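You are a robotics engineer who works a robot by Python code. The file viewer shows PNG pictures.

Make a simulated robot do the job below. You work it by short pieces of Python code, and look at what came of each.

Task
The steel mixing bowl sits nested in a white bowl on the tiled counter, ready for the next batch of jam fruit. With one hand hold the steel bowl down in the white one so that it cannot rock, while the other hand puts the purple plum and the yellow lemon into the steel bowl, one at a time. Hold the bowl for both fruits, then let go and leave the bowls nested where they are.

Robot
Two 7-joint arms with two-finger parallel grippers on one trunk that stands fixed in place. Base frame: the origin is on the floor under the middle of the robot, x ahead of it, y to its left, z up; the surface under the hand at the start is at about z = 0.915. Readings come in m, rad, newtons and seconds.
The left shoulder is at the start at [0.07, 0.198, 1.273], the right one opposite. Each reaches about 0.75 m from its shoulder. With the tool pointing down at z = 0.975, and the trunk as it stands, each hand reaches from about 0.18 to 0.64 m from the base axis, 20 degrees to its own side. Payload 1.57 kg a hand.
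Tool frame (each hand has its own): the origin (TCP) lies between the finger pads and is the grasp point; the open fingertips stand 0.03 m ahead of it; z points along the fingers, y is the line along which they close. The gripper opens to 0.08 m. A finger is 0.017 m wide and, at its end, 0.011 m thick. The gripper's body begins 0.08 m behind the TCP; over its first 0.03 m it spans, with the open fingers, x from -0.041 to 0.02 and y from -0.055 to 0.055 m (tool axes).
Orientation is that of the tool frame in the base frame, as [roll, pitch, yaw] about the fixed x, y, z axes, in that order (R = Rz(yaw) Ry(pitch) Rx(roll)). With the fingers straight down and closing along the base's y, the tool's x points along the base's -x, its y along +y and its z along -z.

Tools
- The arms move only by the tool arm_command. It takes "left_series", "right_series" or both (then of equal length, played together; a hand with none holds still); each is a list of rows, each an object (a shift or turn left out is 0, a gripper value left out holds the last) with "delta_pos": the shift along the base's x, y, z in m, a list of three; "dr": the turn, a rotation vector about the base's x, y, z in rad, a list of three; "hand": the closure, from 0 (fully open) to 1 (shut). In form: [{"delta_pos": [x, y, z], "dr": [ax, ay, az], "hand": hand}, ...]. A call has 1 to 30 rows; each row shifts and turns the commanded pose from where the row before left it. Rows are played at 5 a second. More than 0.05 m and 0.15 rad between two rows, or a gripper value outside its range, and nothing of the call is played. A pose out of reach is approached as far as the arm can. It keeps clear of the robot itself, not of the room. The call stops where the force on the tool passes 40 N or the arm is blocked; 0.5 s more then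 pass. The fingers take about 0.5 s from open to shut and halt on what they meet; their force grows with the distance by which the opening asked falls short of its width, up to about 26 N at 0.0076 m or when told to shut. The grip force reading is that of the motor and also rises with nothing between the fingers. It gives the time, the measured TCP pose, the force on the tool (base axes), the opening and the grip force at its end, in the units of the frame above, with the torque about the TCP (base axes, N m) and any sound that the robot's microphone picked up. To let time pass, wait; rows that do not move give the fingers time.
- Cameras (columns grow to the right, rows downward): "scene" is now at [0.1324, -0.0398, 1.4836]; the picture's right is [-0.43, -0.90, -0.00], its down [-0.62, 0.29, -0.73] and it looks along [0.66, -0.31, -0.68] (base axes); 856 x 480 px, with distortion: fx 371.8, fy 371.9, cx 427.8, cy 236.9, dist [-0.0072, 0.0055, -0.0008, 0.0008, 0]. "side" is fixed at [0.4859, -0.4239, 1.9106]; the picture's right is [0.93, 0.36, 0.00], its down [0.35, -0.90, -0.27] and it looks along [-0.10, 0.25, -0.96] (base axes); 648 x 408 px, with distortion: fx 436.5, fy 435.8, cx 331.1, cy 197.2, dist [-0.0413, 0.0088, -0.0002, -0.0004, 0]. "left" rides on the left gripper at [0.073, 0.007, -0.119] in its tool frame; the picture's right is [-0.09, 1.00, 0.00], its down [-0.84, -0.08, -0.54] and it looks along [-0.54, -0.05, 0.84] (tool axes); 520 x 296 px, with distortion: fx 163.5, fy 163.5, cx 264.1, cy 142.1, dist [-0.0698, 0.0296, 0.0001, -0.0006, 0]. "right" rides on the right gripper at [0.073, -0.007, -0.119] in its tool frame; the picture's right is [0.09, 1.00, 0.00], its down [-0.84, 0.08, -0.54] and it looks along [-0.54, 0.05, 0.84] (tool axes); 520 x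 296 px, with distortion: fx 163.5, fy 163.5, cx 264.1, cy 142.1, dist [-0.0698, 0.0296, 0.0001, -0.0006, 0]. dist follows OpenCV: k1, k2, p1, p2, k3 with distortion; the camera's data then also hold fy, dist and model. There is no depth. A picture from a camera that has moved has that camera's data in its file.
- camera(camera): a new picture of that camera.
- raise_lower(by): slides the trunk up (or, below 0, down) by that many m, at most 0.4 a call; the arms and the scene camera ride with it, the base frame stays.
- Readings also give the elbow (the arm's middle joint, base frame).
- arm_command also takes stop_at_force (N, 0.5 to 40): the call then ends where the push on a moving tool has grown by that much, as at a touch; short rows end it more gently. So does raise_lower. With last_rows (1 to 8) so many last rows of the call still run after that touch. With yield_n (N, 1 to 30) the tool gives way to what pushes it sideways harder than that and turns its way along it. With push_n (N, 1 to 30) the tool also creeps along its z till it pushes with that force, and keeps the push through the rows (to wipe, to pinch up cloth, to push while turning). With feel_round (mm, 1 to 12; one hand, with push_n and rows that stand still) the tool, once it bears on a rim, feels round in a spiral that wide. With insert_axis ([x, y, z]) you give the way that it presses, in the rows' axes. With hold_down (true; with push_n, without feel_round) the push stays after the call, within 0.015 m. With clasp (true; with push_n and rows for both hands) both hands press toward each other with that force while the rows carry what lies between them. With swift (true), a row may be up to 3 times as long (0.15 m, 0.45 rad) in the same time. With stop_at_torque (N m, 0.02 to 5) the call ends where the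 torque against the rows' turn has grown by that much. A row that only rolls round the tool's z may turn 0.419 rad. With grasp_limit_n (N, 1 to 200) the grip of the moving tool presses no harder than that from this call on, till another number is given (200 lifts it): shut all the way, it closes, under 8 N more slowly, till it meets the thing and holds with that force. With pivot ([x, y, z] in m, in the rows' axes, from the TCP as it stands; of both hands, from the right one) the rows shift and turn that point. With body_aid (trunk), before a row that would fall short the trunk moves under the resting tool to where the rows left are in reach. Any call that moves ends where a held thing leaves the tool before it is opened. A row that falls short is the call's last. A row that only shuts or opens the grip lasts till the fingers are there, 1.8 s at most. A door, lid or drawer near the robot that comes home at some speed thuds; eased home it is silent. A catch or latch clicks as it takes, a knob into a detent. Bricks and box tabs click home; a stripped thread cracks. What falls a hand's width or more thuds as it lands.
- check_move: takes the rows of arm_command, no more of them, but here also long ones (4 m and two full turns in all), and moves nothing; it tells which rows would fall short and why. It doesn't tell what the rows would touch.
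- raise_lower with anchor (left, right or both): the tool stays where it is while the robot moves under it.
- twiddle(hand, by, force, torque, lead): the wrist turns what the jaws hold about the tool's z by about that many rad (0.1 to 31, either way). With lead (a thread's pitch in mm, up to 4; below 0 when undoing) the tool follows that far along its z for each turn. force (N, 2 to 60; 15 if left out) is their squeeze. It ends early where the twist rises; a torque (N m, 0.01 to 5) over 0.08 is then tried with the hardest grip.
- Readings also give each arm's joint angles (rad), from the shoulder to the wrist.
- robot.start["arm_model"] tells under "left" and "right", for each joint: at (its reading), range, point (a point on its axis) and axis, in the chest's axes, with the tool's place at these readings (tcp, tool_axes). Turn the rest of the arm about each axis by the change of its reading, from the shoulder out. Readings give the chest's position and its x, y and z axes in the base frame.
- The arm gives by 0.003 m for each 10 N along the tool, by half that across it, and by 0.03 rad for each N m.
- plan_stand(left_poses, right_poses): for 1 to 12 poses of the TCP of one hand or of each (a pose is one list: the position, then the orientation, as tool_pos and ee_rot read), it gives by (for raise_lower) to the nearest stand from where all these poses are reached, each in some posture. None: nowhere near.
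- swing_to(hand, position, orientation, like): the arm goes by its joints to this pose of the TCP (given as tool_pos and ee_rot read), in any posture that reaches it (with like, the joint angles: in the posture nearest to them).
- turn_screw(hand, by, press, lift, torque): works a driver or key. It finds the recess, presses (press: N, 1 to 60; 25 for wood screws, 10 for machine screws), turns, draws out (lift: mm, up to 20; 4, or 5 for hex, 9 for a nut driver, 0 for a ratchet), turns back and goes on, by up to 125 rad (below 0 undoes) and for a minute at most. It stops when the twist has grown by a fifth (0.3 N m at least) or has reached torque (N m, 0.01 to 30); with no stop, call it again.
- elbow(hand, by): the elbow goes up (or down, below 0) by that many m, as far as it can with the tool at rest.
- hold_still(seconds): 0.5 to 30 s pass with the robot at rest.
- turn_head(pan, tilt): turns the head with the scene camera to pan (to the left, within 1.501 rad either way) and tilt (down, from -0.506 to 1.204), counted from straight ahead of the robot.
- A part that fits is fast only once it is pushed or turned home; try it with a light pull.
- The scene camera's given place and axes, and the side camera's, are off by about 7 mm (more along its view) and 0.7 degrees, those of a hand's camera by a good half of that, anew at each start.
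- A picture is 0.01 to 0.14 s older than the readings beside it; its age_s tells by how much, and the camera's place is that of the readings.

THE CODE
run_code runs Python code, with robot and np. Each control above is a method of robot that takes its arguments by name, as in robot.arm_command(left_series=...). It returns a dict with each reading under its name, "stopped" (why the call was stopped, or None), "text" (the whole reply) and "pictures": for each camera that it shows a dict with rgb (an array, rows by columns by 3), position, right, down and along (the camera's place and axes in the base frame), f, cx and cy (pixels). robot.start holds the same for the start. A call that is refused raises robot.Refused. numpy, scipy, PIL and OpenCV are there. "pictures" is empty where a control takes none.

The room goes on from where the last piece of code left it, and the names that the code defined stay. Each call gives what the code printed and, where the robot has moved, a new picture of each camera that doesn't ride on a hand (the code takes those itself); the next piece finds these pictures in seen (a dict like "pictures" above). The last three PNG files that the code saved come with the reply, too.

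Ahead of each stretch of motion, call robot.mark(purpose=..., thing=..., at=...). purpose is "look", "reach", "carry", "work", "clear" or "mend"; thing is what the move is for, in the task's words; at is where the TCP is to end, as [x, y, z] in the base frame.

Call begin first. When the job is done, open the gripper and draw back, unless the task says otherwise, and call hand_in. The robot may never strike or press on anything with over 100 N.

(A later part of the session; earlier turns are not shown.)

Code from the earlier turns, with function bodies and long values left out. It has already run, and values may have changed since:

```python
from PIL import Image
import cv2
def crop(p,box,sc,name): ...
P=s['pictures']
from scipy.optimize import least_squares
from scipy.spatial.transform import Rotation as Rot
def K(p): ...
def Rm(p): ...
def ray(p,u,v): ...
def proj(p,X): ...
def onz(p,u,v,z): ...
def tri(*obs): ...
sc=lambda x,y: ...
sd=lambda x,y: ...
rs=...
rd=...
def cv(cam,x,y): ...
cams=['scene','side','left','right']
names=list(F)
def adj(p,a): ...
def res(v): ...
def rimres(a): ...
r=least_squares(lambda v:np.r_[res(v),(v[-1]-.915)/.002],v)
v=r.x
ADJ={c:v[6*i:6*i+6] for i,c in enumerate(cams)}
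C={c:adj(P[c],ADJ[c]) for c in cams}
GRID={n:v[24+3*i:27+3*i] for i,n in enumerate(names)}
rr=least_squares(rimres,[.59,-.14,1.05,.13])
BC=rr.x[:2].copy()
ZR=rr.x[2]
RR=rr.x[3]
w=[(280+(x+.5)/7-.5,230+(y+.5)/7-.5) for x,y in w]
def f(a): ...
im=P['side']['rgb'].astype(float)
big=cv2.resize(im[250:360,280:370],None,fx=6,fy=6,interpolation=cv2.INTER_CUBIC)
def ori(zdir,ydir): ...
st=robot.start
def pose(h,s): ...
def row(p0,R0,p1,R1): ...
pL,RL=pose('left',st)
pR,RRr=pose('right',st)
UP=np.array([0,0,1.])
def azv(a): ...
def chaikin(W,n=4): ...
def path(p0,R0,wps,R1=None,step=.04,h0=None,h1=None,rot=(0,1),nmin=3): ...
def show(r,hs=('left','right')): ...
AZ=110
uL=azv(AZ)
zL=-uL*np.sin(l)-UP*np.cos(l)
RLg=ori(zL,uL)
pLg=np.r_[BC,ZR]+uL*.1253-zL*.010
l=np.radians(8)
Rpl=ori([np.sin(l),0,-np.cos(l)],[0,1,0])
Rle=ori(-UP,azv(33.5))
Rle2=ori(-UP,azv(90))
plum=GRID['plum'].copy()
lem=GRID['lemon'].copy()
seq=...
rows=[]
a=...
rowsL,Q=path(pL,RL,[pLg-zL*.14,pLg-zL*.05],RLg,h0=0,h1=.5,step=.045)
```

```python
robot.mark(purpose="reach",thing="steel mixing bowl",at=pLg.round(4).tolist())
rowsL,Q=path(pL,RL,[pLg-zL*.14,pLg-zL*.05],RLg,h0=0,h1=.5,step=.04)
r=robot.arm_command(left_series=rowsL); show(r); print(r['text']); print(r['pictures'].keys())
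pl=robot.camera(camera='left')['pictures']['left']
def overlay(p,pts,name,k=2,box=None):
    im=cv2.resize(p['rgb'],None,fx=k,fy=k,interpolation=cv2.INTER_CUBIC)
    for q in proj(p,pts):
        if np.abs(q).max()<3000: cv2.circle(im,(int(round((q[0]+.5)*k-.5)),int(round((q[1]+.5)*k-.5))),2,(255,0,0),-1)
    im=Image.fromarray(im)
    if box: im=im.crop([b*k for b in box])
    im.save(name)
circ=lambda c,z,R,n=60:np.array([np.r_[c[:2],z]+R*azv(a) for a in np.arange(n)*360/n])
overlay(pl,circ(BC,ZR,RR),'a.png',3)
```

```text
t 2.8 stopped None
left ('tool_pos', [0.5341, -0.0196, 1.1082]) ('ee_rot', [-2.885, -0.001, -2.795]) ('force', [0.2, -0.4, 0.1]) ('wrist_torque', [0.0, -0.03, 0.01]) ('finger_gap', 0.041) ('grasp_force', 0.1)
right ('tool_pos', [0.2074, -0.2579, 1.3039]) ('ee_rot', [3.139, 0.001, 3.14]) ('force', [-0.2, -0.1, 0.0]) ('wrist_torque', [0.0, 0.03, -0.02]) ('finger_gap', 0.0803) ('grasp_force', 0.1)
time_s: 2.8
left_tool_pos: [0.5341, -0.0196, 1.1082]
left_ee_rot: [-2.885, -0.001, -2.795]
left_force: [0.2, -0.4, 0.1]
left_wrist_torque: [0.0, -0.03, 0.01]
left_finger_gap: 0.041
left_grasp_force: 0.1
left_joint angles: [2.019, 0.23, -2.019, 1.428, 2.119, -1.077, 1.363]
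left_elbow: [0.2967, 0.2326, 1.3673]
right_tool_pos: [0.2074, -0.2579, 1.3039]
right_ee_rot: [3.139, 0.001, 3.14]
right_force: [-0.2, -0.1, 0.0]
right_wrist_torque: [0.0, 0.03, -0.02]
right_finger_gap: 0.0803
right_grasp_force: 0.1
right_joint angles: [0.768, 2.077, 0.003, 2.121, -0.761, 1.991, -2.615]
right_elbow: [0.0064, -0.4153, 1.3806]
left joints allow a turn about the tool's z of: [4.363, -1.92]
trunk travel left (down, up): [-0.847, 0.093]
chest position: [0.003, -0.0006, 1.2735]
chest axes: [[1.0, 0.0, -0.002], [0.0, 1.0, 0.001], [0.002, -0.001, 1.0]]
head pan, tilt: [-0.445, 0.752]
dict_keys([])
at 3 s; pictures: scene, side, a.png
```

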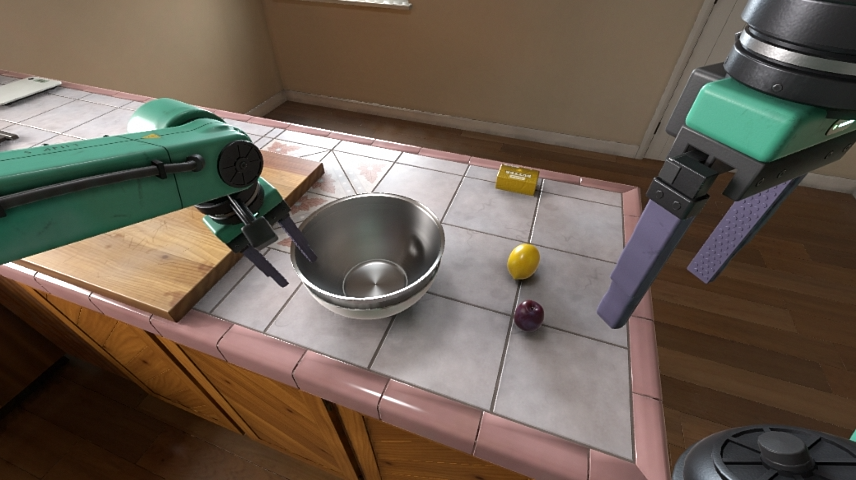

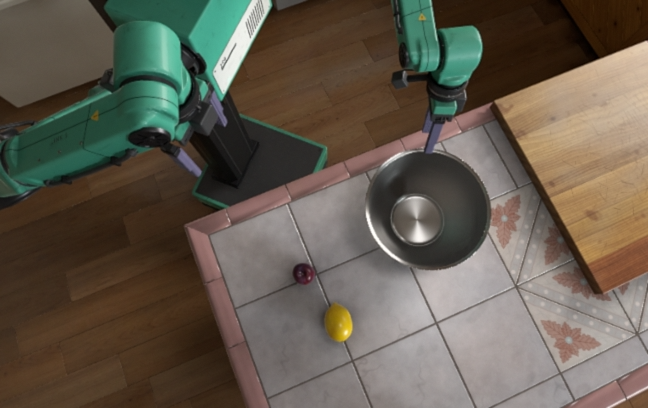

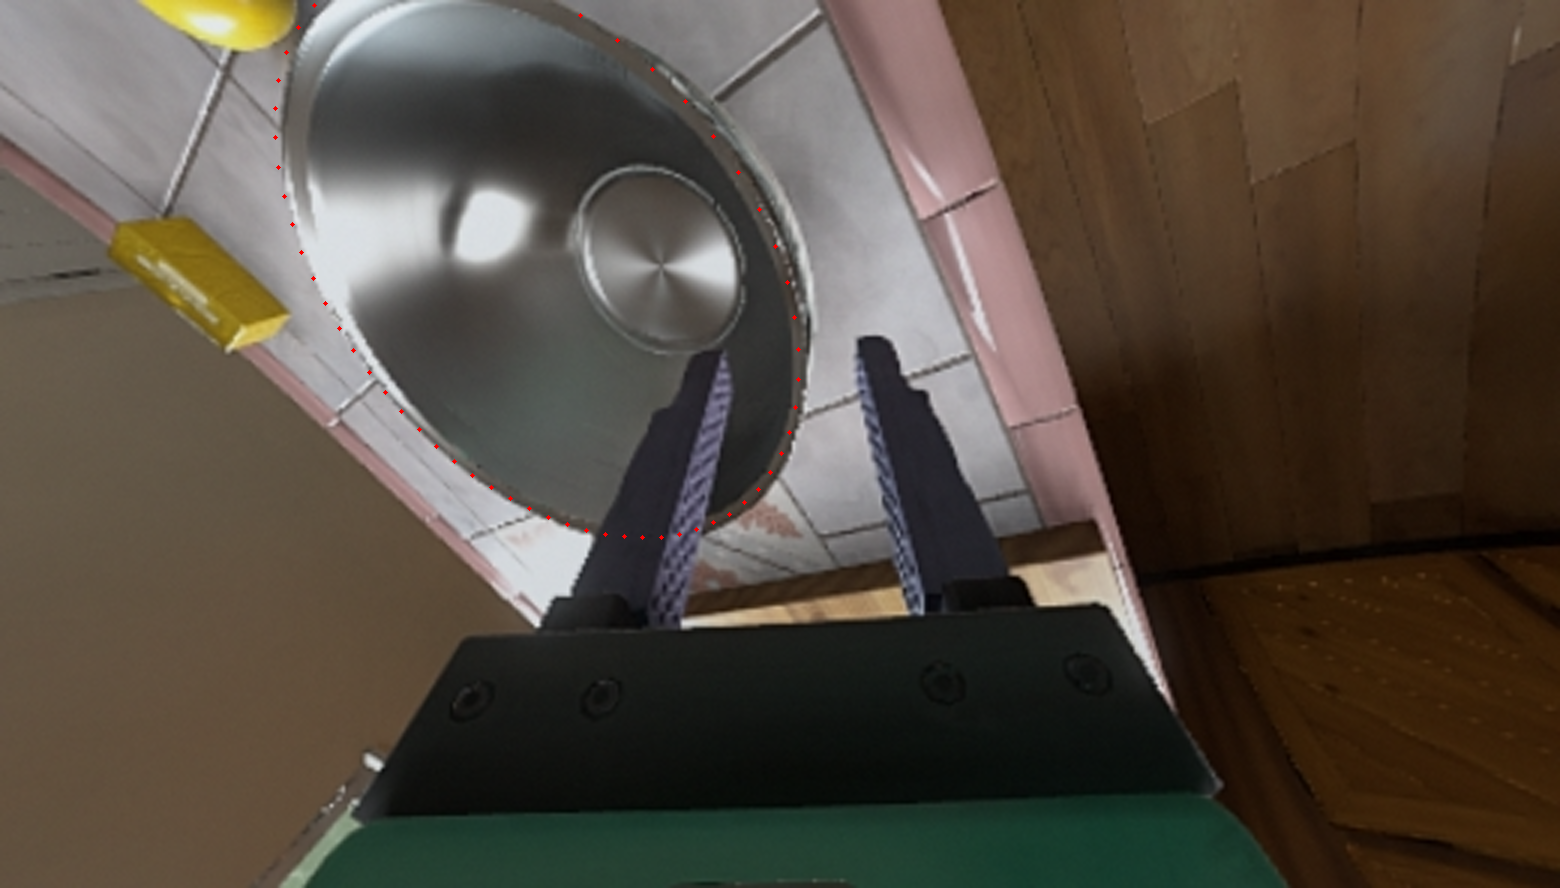

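```python
p,R=pose('left',r); g=r['left_finger_gap']/2
tips=np.array([p+R.apply([x,y,z]) for x,y,z in[(.0085,-g,.03),(.0085,g,.03),(.0085,-g-.011,.03),(.0085,g+.011,.03),(.02,-.055,-.08),(.02,.055,-.08)]])
def handadj(h,pic,Rnow):
    R0=pose(h,st)[1]; D=Rnow*R0.inv(); a=ADJ[h]; return adj(pic,np.r_[D.apply(a[:3]),D.apply(a[3:])])
pla=handadj('left',pl,R)
print(((proj(pl,tips)+.5)*3).round(),((proj(pla,tips)+.5)*3).round())
print('bot',(proj(pl,GRID['bot'])+.5)*3,(proj(pla,GRID['bot'])+.5)*3)
overlay(pla,np.r_[circ(BC,ZR,RR,120),circ(BC,ZR,.1218,120),tips],'a.png',7,(190,40,330,190))
t8=np.array([p+R.apply([x,y,.03]) for x in(-.0085,.0085) for y in(-g-.011,-g,g,g+.011)])
overlay(adj(seen['scene'],ADJ['scene']),np.r_[t8,circ(BC,ZR,RR)],'b.png',10,(250,220,340,300))
overlay(adj(seen['side'],ADJ['side']),np.r_[t8,circ(BC,ZR,RR)],'c.png',12,(400,105,470,170))
```

```text
[[ 722.  357.]
 [ 846.  346.]
 [ 689.  359.]
 [ 880.  343.]
 [ 360.  642.]
 [1198.  595.]] [[ 727.  354.]
 [ 853.  343.]
 [ 694.  358.]
 [ 887.  340.]
 [ 367.  643.]
 [1221.  592.]]
bot [[657.54115555 263.86746411]] [[660.08804526 262.94064457]]
at 3 s; pictures: a.png, b.png, c.png
```

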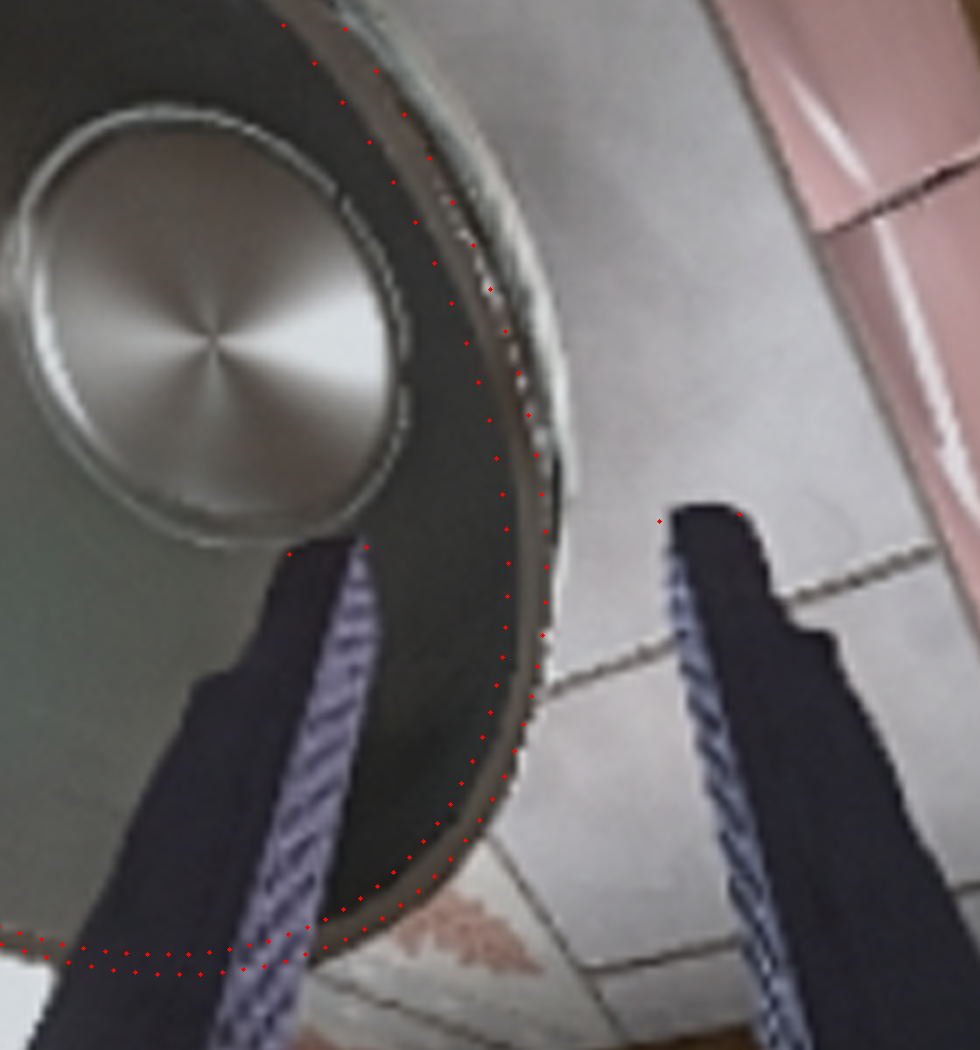

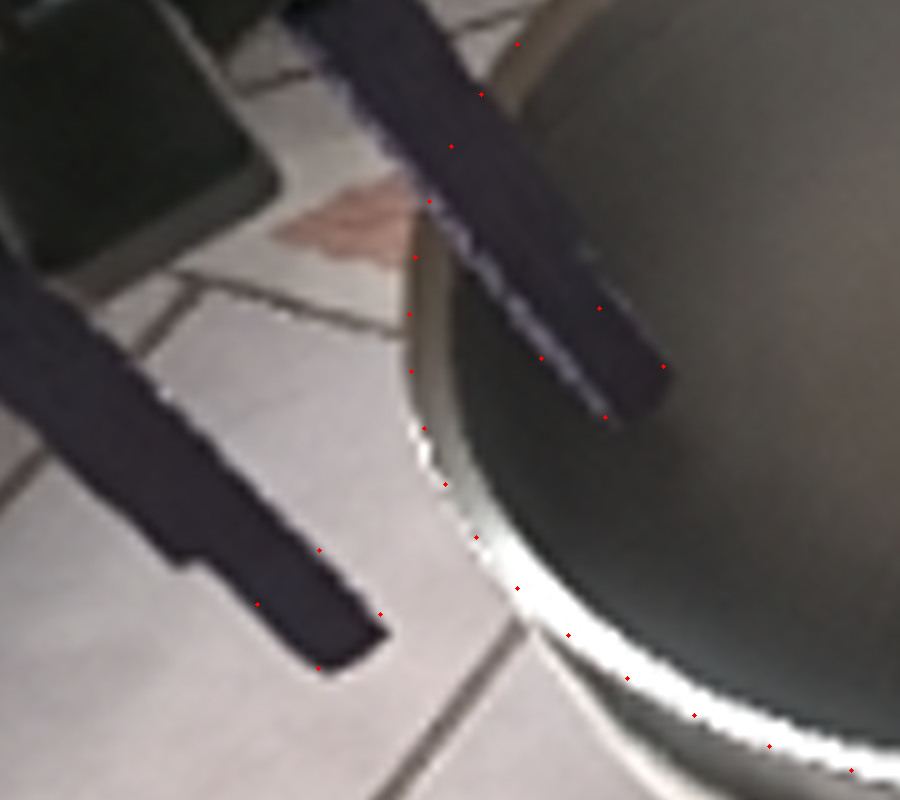

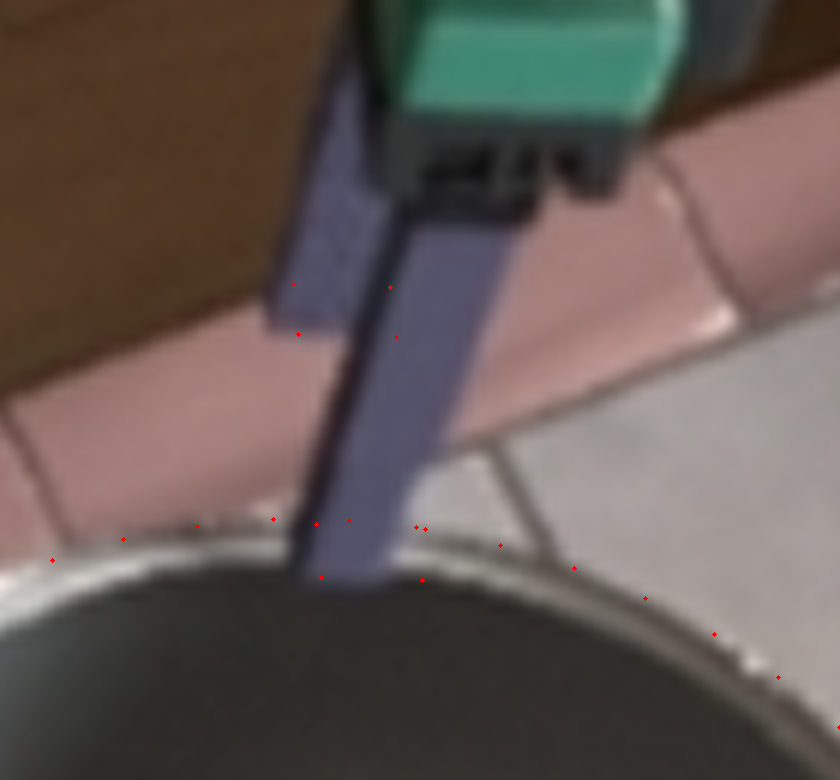

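```python
S1=dict(seen); pL1,RL1=p,R
T=lambda x,y,z:pL1+RL1.apply([x,y,z])
def un(x,y,k,x0,y0): return np.array([x0+(x+.5)/k-.5,y0+(y+.5)/k-.5])
tipobs=[('side',T(.0085,-g-.011,.03),un(297,582,12,400,105)),('side',T(-.0085,-g-.011,.03),un(393,586,12,400,105)),('side',T(.0085,g,.03),un(272,331,12,400,105)),
('scene',T(.0085,g+.0055,.03),un(358,654,10,250,220)),('scene',T(.0085,-g-.0055,.03),un(648,405,10,250,220)),
('l2',T(.0085,-g-.0055,.03),un(324,542,7,190,40)),('l2',T(.0085,g+.0055,.03),un(708,507,7,190,40))]
rl=[un(x,y,3,0,0) for x,y in[(297,40),(283,130),(292,215),(320,290),(372,372),(440,445),(510,500),(570,528),(730,519),(770,485),(795,430),(802,370),(799,310),(782,250),(745,175),(700,112),(640,52),(580,13)]]
l2={'bot':un(213,341,7,190,40),'20':un(822,10,3,0,0),'30':un(971,356,3,0,0)}
def res2(w_):
    v=w_[:-4];a=w_[-4:];o=list(res(v))+[(v[-1]-.915)/.003]
    A={c:v[6*i:6*i+6] for i,c in enumerate(cams)};X=dict(zip(names,v[24:-1].reshape(-1,3)))
    D=RL1*RL.inv(); Cn=dict(scene=adj(S1['scene'],A['scene']),side=adj(S1['side'],A['side']),l2=adj(pl,np.r_[D.apply(A['left'][:3]),D.apply(A['left'][3:])]))
    for c,x,uv in tipobs: o+=list((proj(Cn[c],x)[0]-uv)/.6)
    for n,uv in l2.items(): o+=list((proj(Cn['l2'],X[n])[0]-uv)/.6)
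    for cam,pts in((adj(P['scene'],A['scene']),[sc(*q)[1:] for q in rs]),(adj(P['side'],A['side']),[sd(*q)[1:] for q in rd]),(Cn['l2'],rl)):
        Q=np.array([onz(cam,*q,a[2]) for q in pts]); o+=list((np.hypot(Q[:,0]-a[0],Q[:,1]-a[1])-a[3])/.0012)
    return np.array(o)
r2=least_squares(res2,np.r_[v,BC,ZR,RR],x_scale=.01); v=r2.x[:-4]; print(r2.cost,r2.x[-5:].round(4))
ADJ={c:v[6*i:6*i+6] for i,c in enumerate(cams)}; GRID={n:v[24+3*i:27+3*i] for i,n in enumerate(names)}
print(v[:24].reshape(4,6).round(4),[(n,GRID[n].round(4)) for n in names[-3:]])
```

```text
43.923990194530944 [ 0.9145  0.5863 -0.15    1.0477  0.1289]
[[-0.0018 -0.0017 -0.0002  0.0015  0.0034 -0.0059]
 [ 0.003  -0.0032  0.001  -0.0056  0.0041  0.0083]
 [ 0.0025 -0.0023 -0.0016 -0.     -0.0018 -0.0026]
 [ 0.0021  0.0039  0.0021  0.0013 -0.0053  0.0072]] [('bot', array([ 0.5863, -0.1499,  0.9242])), ('plum', array([ 0.3911, -0.3623,  0.9428])), ('lemon', array([ 0.5006, -0.4311,  0.9423]))]
at 3 s; pictures: none, as the robot has not moved
```

```python
BC=r2.x[-4:-2].copy(); ZR=r2.x[-2]; RR=r2.x[-1]
pLg=np.r_[BC,ZR]+uL*.1258-zL*.009
robot.mark(purpose="reach",thing="steel mixing bowl",at=pLg.round(4).tolist())
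p,R=pose('left',r)
rows,Q=path(p,R,[pLg],RLg,step=.018,h0=.5,h1=.65)
r=robot.arm_command(left_series=rows); show(r,['left'])
if r['stopped'] is None and np.linalg.norm(r['left_force'])<2.5:
    r=robot.arm_command(left_series=[dict(hand=1.0)],grasp_limit_n=20); show(r,['left'])
print(pLg)
pl2=robot.camera(camera='left')['pictures']['left']
overlay(handadj('left',pl2,pose('left',r)[1]),circ(BC,ZR,RR),'a.png',3)
```

```text
t 4.2 stopped None
left ('tool_pos', [0.5394, -0.0287, 1.0543]) ('ee_rot', [-2.876, 0.002, -2.79]) ('force', [-0.5, 0.4, -1.4]) ('wrist_torque', [0.01, 0.01, -0.01]) ('finger_gap', 0.0293) ('grasp_force', 0.0)
t 5.4 stopped None
left ('tool_pos', [0.5411, -0.0279, 1.0549]) ('ee_rot', [-2.871, 0.001, -2.785]) ('force', [1.5, -2.0, 1.4]) ('wrist_torque', [-0.14, 0.02, 0.29]) ('finger_gap', 0.0075) ('grasp_force', 19.6)
[ 0.54251303 -0.02959823  1.05634814]
at 5 s; pictures: scene, side, a.png
```

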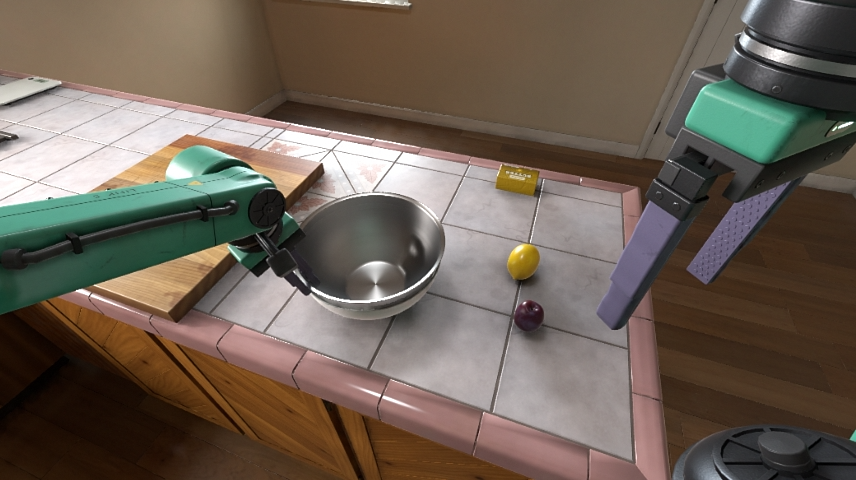

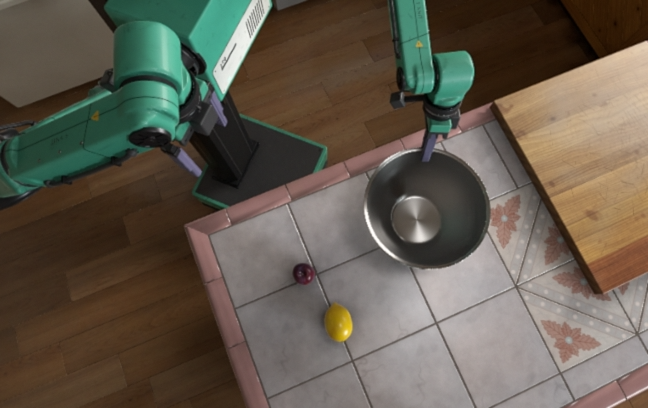

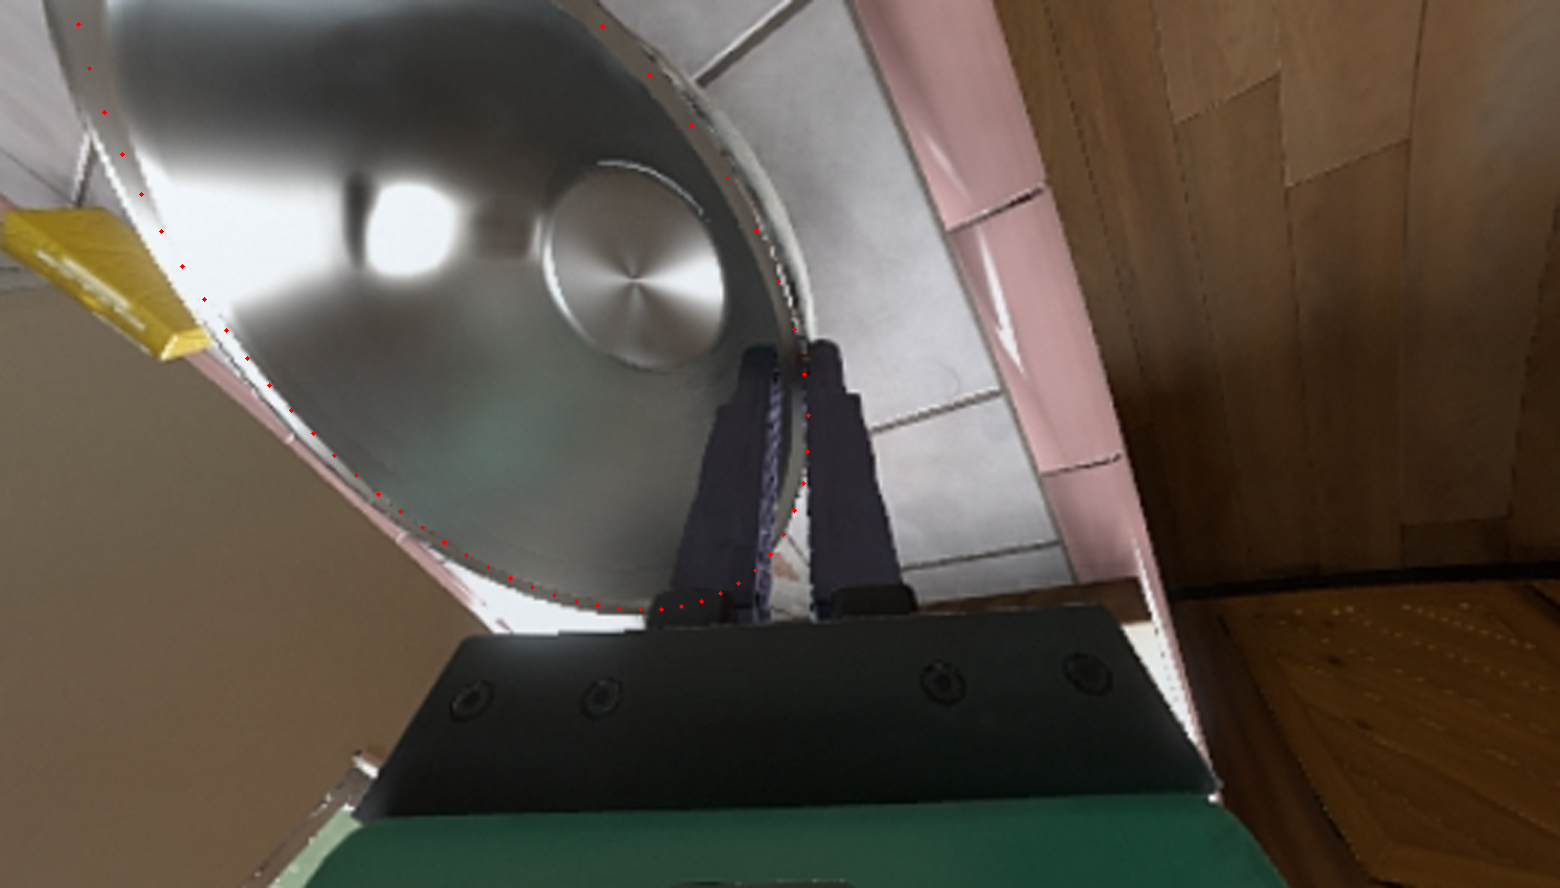

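```python
S2=dict(seen)
def pair(a,b,box,k,name):
    ims=[Image.fromarray(x['rgb']).crop(box) for x in(a,b)]; w_,h_=ims[0].size
    o=Image.new('RGB',(2*w_*k,h_*k))
    for i,m in enumerate(ims): o.paste(m.resize((w_*k,h_*k),Image.BICUBIC),(i*w_*k,0))
    o.save(name)
pair(S1['scene'],S2['scene'],(280,180,460,330),4,'a.png')
overlay(adj(S2['scene'],ADJ['scene']),np.r_[circ(BC,ZR,RR),[GRID['bot']]],'b.png',6,(280,180,460,330))
overlay(adj(S2['side'],ADJ['side']),np.r_[circ(BC,ZR,RR),[GRID['bot']]],'c.png',6,(350,135,505,280))
```

```text
at 5 s; pictures: a.png, b.png, c.png
```

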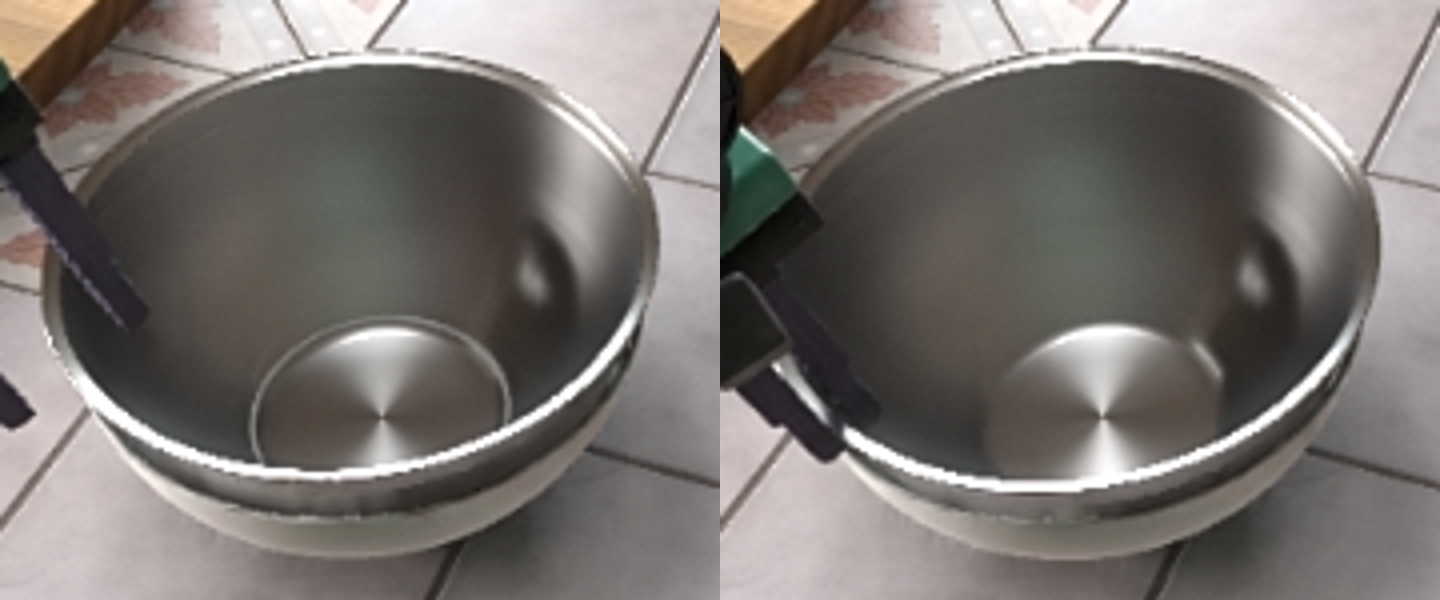

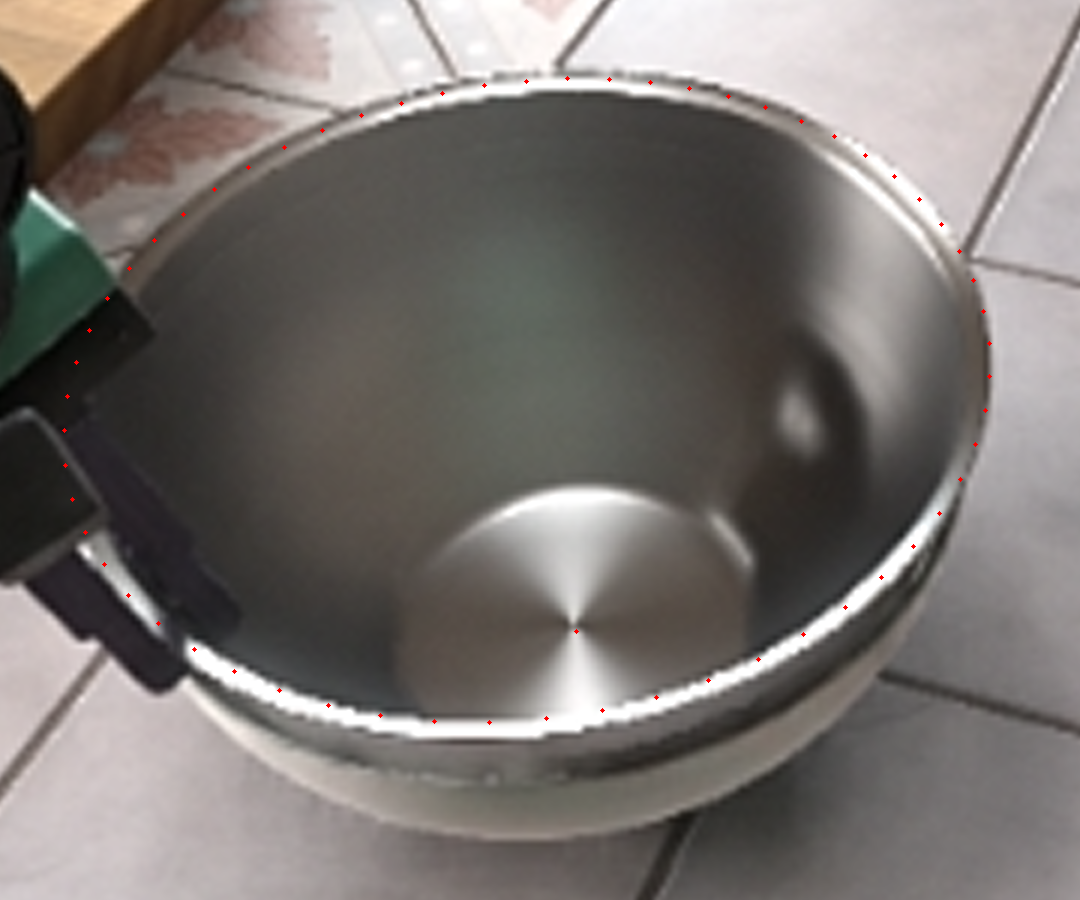

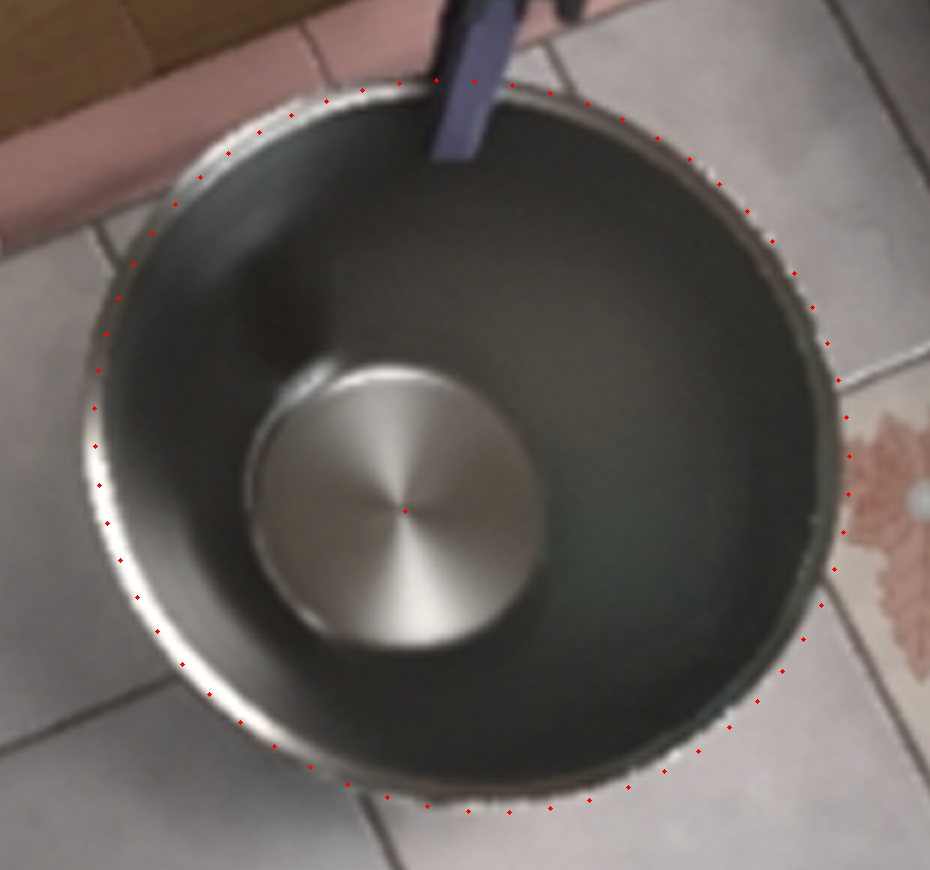

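```python
def fitrim(obs,x0=None):
    def f(a):
        n=np.array([a[3],a[4],1.]);n/=np.linalg.norm(n);o=[]
        for cam,pts in obs:
            for q in pts:
                c,d=ray(cam,*q); X=c+d*((a[:3]-c)@n)/(d@n); o.append(np.linalg.norm(X-a[:3])-RR)
        return o
    a=least_squares(f,np.r_[BC,ZR,0,0],x_scale=.01); return a.x,np.std(a.fun)
cs=adj(S2['scene'],ADJ['scene']); cd=adj(S2['side'],ADJ['side']); cl=handadj('left',pl2,pose('left',r)[1])
o=[(cs,[un(x,y,6,280,180) for x,y in[(150,243),(250,163),(400,96),(570,70),(730,90),(860,150),(960,243),(993,370),(963,490),(880,590),(760,668),(600,728),(470,740),(330,718),(200,662)]]),
(cd,[un(x,y,6,350,135) for x,y in[(82,450),(95,330),(165,200),(255,118),(390,78),(550,94),(690,166),(790,283),(842,450),(820,575),(745,695),(620,775),(470,803),(310,765),(180,672),(108,560)]]),
(cl,[un(x,y,3,0,0) for x,y in[(48,10),(80,120),(140,235),(215,340),(320,455),(440,552),(540,597),(620,613),(790,520),(806,450),(775,270),(725,175),(650,70),(600,15)]])]
a,e=fitrim(o); print(a.round(4),e,(a[:3]-np.r_[BC,ZR]).round(4),np.degrees(np.hypot(*a[3:])),np.degrees(np.arctan2(a[4],a[3])))
b=tri((cs,*un(575,624,6,280,180)),(cd,*un(402,509,6,350,135)),(cl,*un(636,280,3,0,0))); print(b,b[0]-GRID['bot'])
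print(robot.camera(camera='side')['text'])
```

```text
[ 0.5819 -0.1502  1.051  -0.0202  0.0091] 0.0012060543798335795 [-0.0044 -0.0002  0.0033] 1.2694665391189746 155.87688149508506
(array([ 0.585 , -0.1503,  0.9291]), [0.0007, 0.0009, 0.0006]) [-0.00127426 -0.00039656  0.00490848]
taken
at 5 s; pictures: none, as the robot has not moved
```

```python
p,R=pose('left',r)
robot.mark(purpose="work",thing="steel mixing bowl",at=(p+zL*.002).round(4).tolist())
w_=azv(66)*np.radians(1.6)+UP*np.radians(2.0)
rows=[dict(dr=(w_/2).tolist())]*2+[dict(delta_pos=[0,0,0])]*4
r=robot.arm_command(left_series=rows,push_n=5,hold_down=True); print(r['text'])
pl3=robot.camera(camera='left')['pictures']['left']
overlay(handadj('left',pl3,pose('left',r)[1]),np.r_[circ(BC,ZR,RR),[GRID['bot']]],'a.png',3)
S3={c:robot.camera(camera=c)['pictures'][c] for c in('scene','side')}
overlay(adj(S3['scene'],ADJ['scene']),np.r_[circ(BC,ZR,RR),[GRID['bot']]],'b.png',6,(280,180,460,330))
overlay(adj(S3['side'],ADJ['side']),np.r_[circ(BC,ZR,RR),[GRID['bot']]],'c.png',6,(350,135,505,280))
```

```text
time_s: 6.8
left_tool_pos: [0.5431, -0.0291, 1.0542]
left_ee_rot: [-2.889, -0.018, -2.748]
left_force: [1.2, -0.5, 5.3]
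left_mean force: [1.34, -0.47, 4.78]
left_still pressing with: 5
left_wrist_torque: [-0.14, 0.04, 0.16]
left_finger_gap: 0.0074
left_grasp_force: 19.2
left_joint angles: [1.899, 0.157, -2.065, 1.335, 2.079, -0.998, 1.389]
left_elbow: [0.3122, 0.2151, 1.3392]
right_tool_pos: [0.207, -0.258, 1.3039]
right_ee_rot: [3.139, 0.002, 3.14]
right_force: [0.2, -0.5, -1.0]
right_mean force: [0.01, 0.22, 0.09]
right_wrist_torque: [0.02, 0.0, -0.02]
right_finger_gap: 0.0803
right_grasp_force: 0.0
right_joint angles: [0.768, 2.075, 0.002, 2.122, -0.761, 1.991, -2.613]
right_elbow: [0.0064, -0.4153, 1.3806]
left joints allow a turn about the tool's z of: [4.363, -1.92]
trunk travel left (down, up): [-0.847, 0.093]
chest position: [0.0018, -0.0016, 1.2736]
chest axes: [[1.0, 0.0, -0.0016], [0.0, 1.0, 0.0011], [0.0016, -0.0011, 1.0]]
head pan, tilt: [-0.445, 0.752]
at 7 s; pictures: scene, side, a.png, b.png, c.png
```

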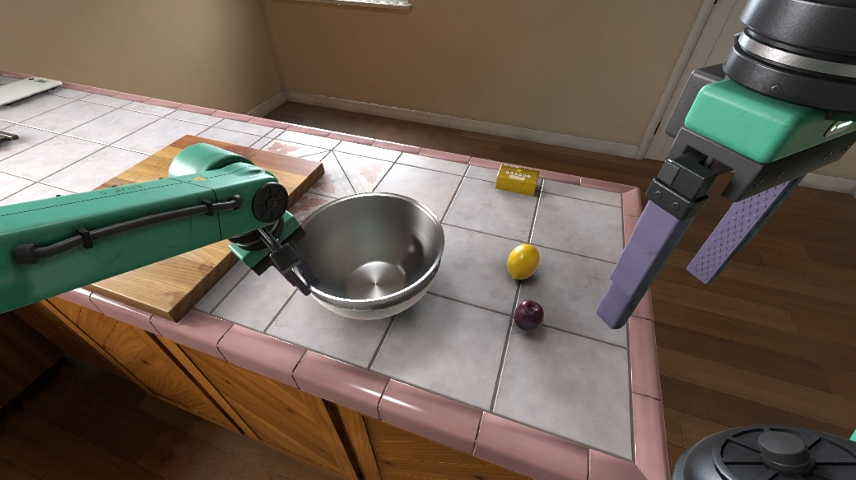

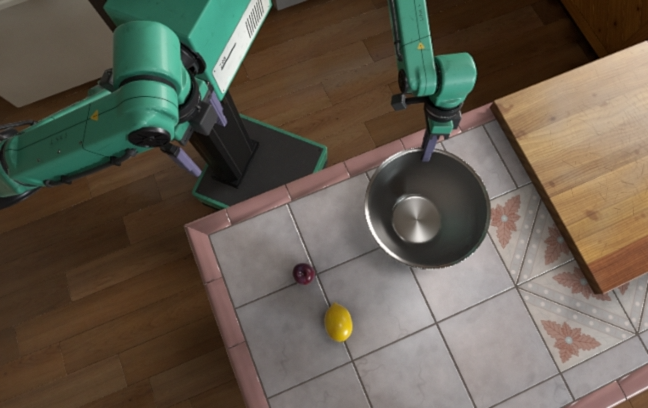

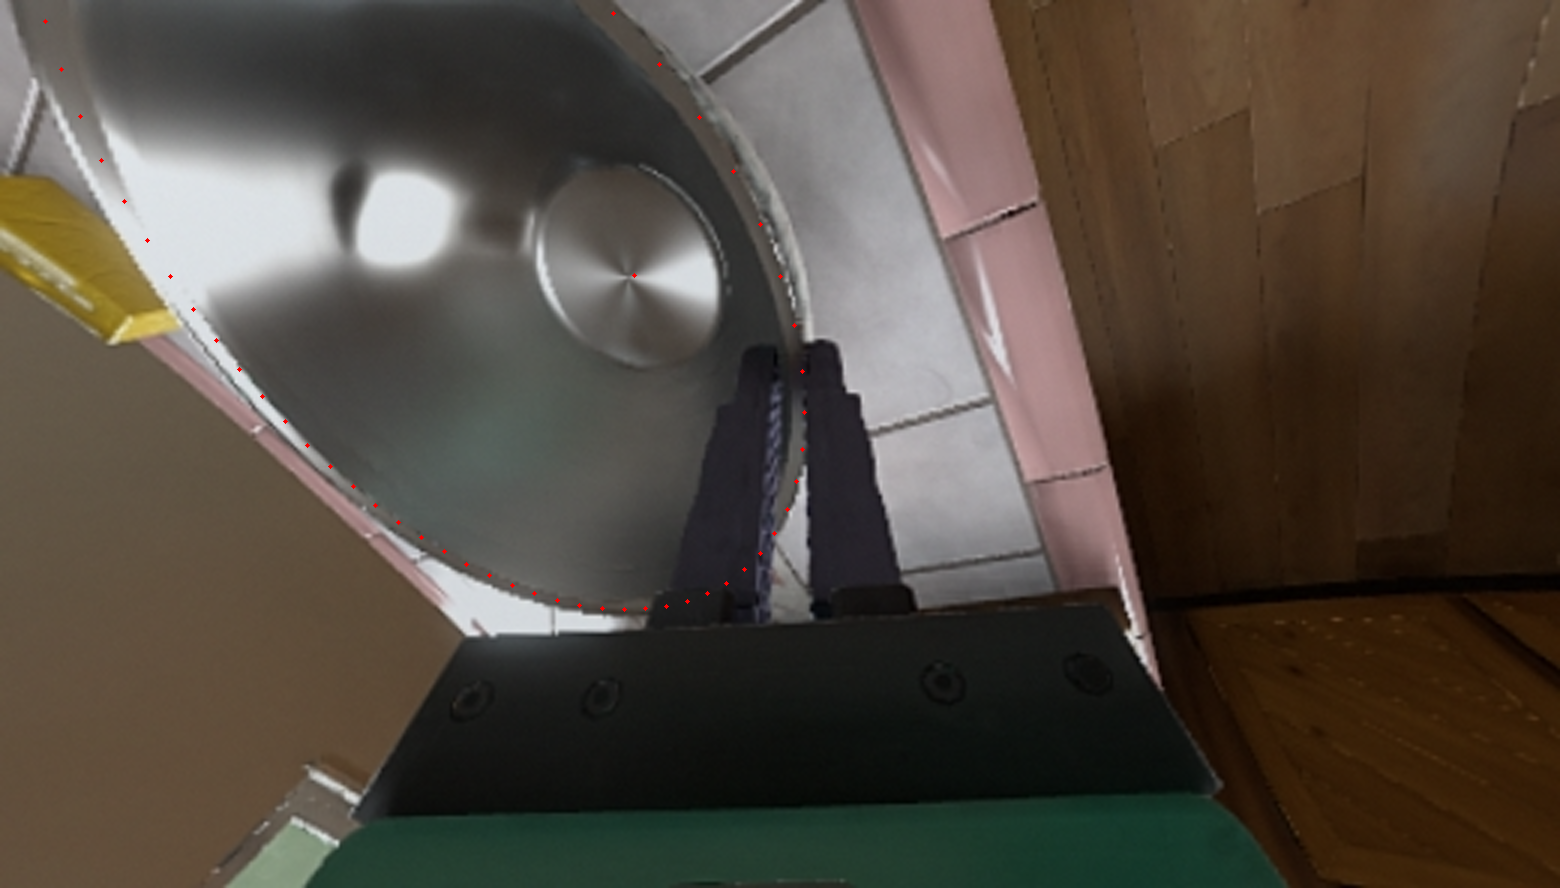

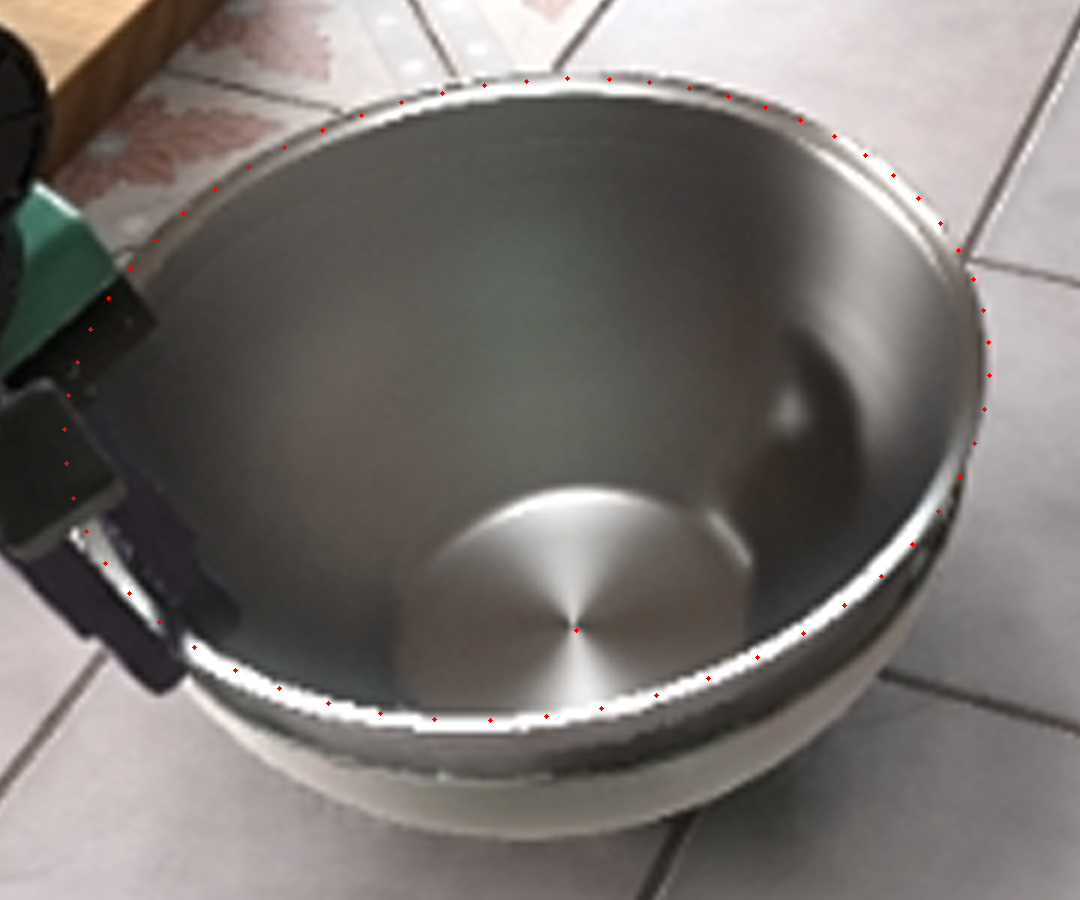

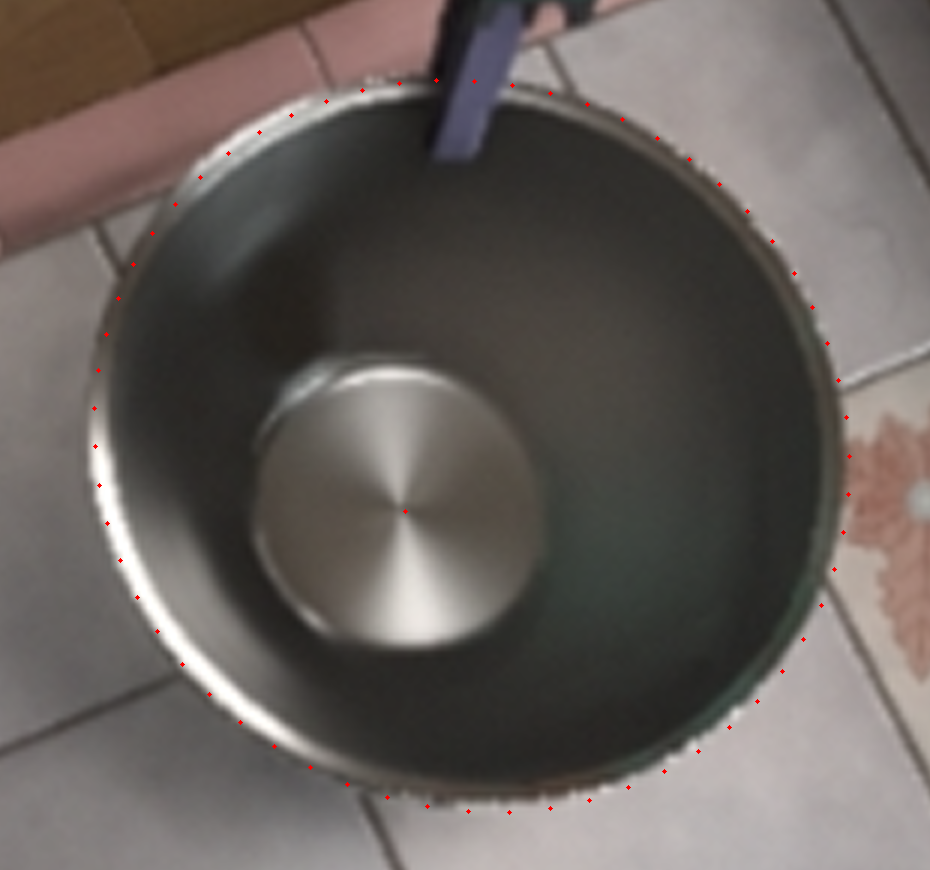

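```python
plum=GRID['plum'].copy(); lem=GRID['lemon'].copy()
zP=Rpl.apply([0,0,1]); pPg=plum-zP*.012
robot.mark(purpose="reach",thing="purple plum",at=pPg.round(4).tolist())
p,R=pose('right',r)
rows,Q=path(p,R,[pPg-zP*.18,pPg-zP*.07],Rpl,step=.045)
print(robot.check_move(right_series=rows)['text'])
r=robot.arm_command(right_series=rows); show(r); print(r.get('left_still pressing with'))
pr=robot.camera(camera='right')['pictures']['right']
p,R=pose('right',r); g=r['right_finger_gap']/2
pra=handadj('right',pr,R)
tips=np.array([p+R.apply([.0085,y,.03]) for y in(-g-.011,-g,g,g+.011)])
overlay(pra,np.r_[[plum,lem,GRID['11'],GRID['12']],tips],'a.png',3)
```

```text
every row is in reach
t 10.2 stopped None
left ('tool_pos', [0.5436, -0.0294, 1.0541]) ('ee_rot', [-2.889, -0.02, -2.748]) ('force', [1.9, -1.7, 4.9]) ('wrist_torque', [-0.16, 0.01, 0.14]) ('finger_gap', 0.0074) ('grasp_force', 18.8)
right ('tool_pos', [0.3794, -0.3615, 1.0247]) ('ee_rot', [-3.136, 0.137, 3.139]) ('force', [-1.0, -0.1, -0.7]) ('wrist_torque', [0.0, 0.0, -0.01]) ('finger_gap', 0.0803) ('grasp_force', 0.1)
5
at 10 s; pictures: scene, side, a.png
```

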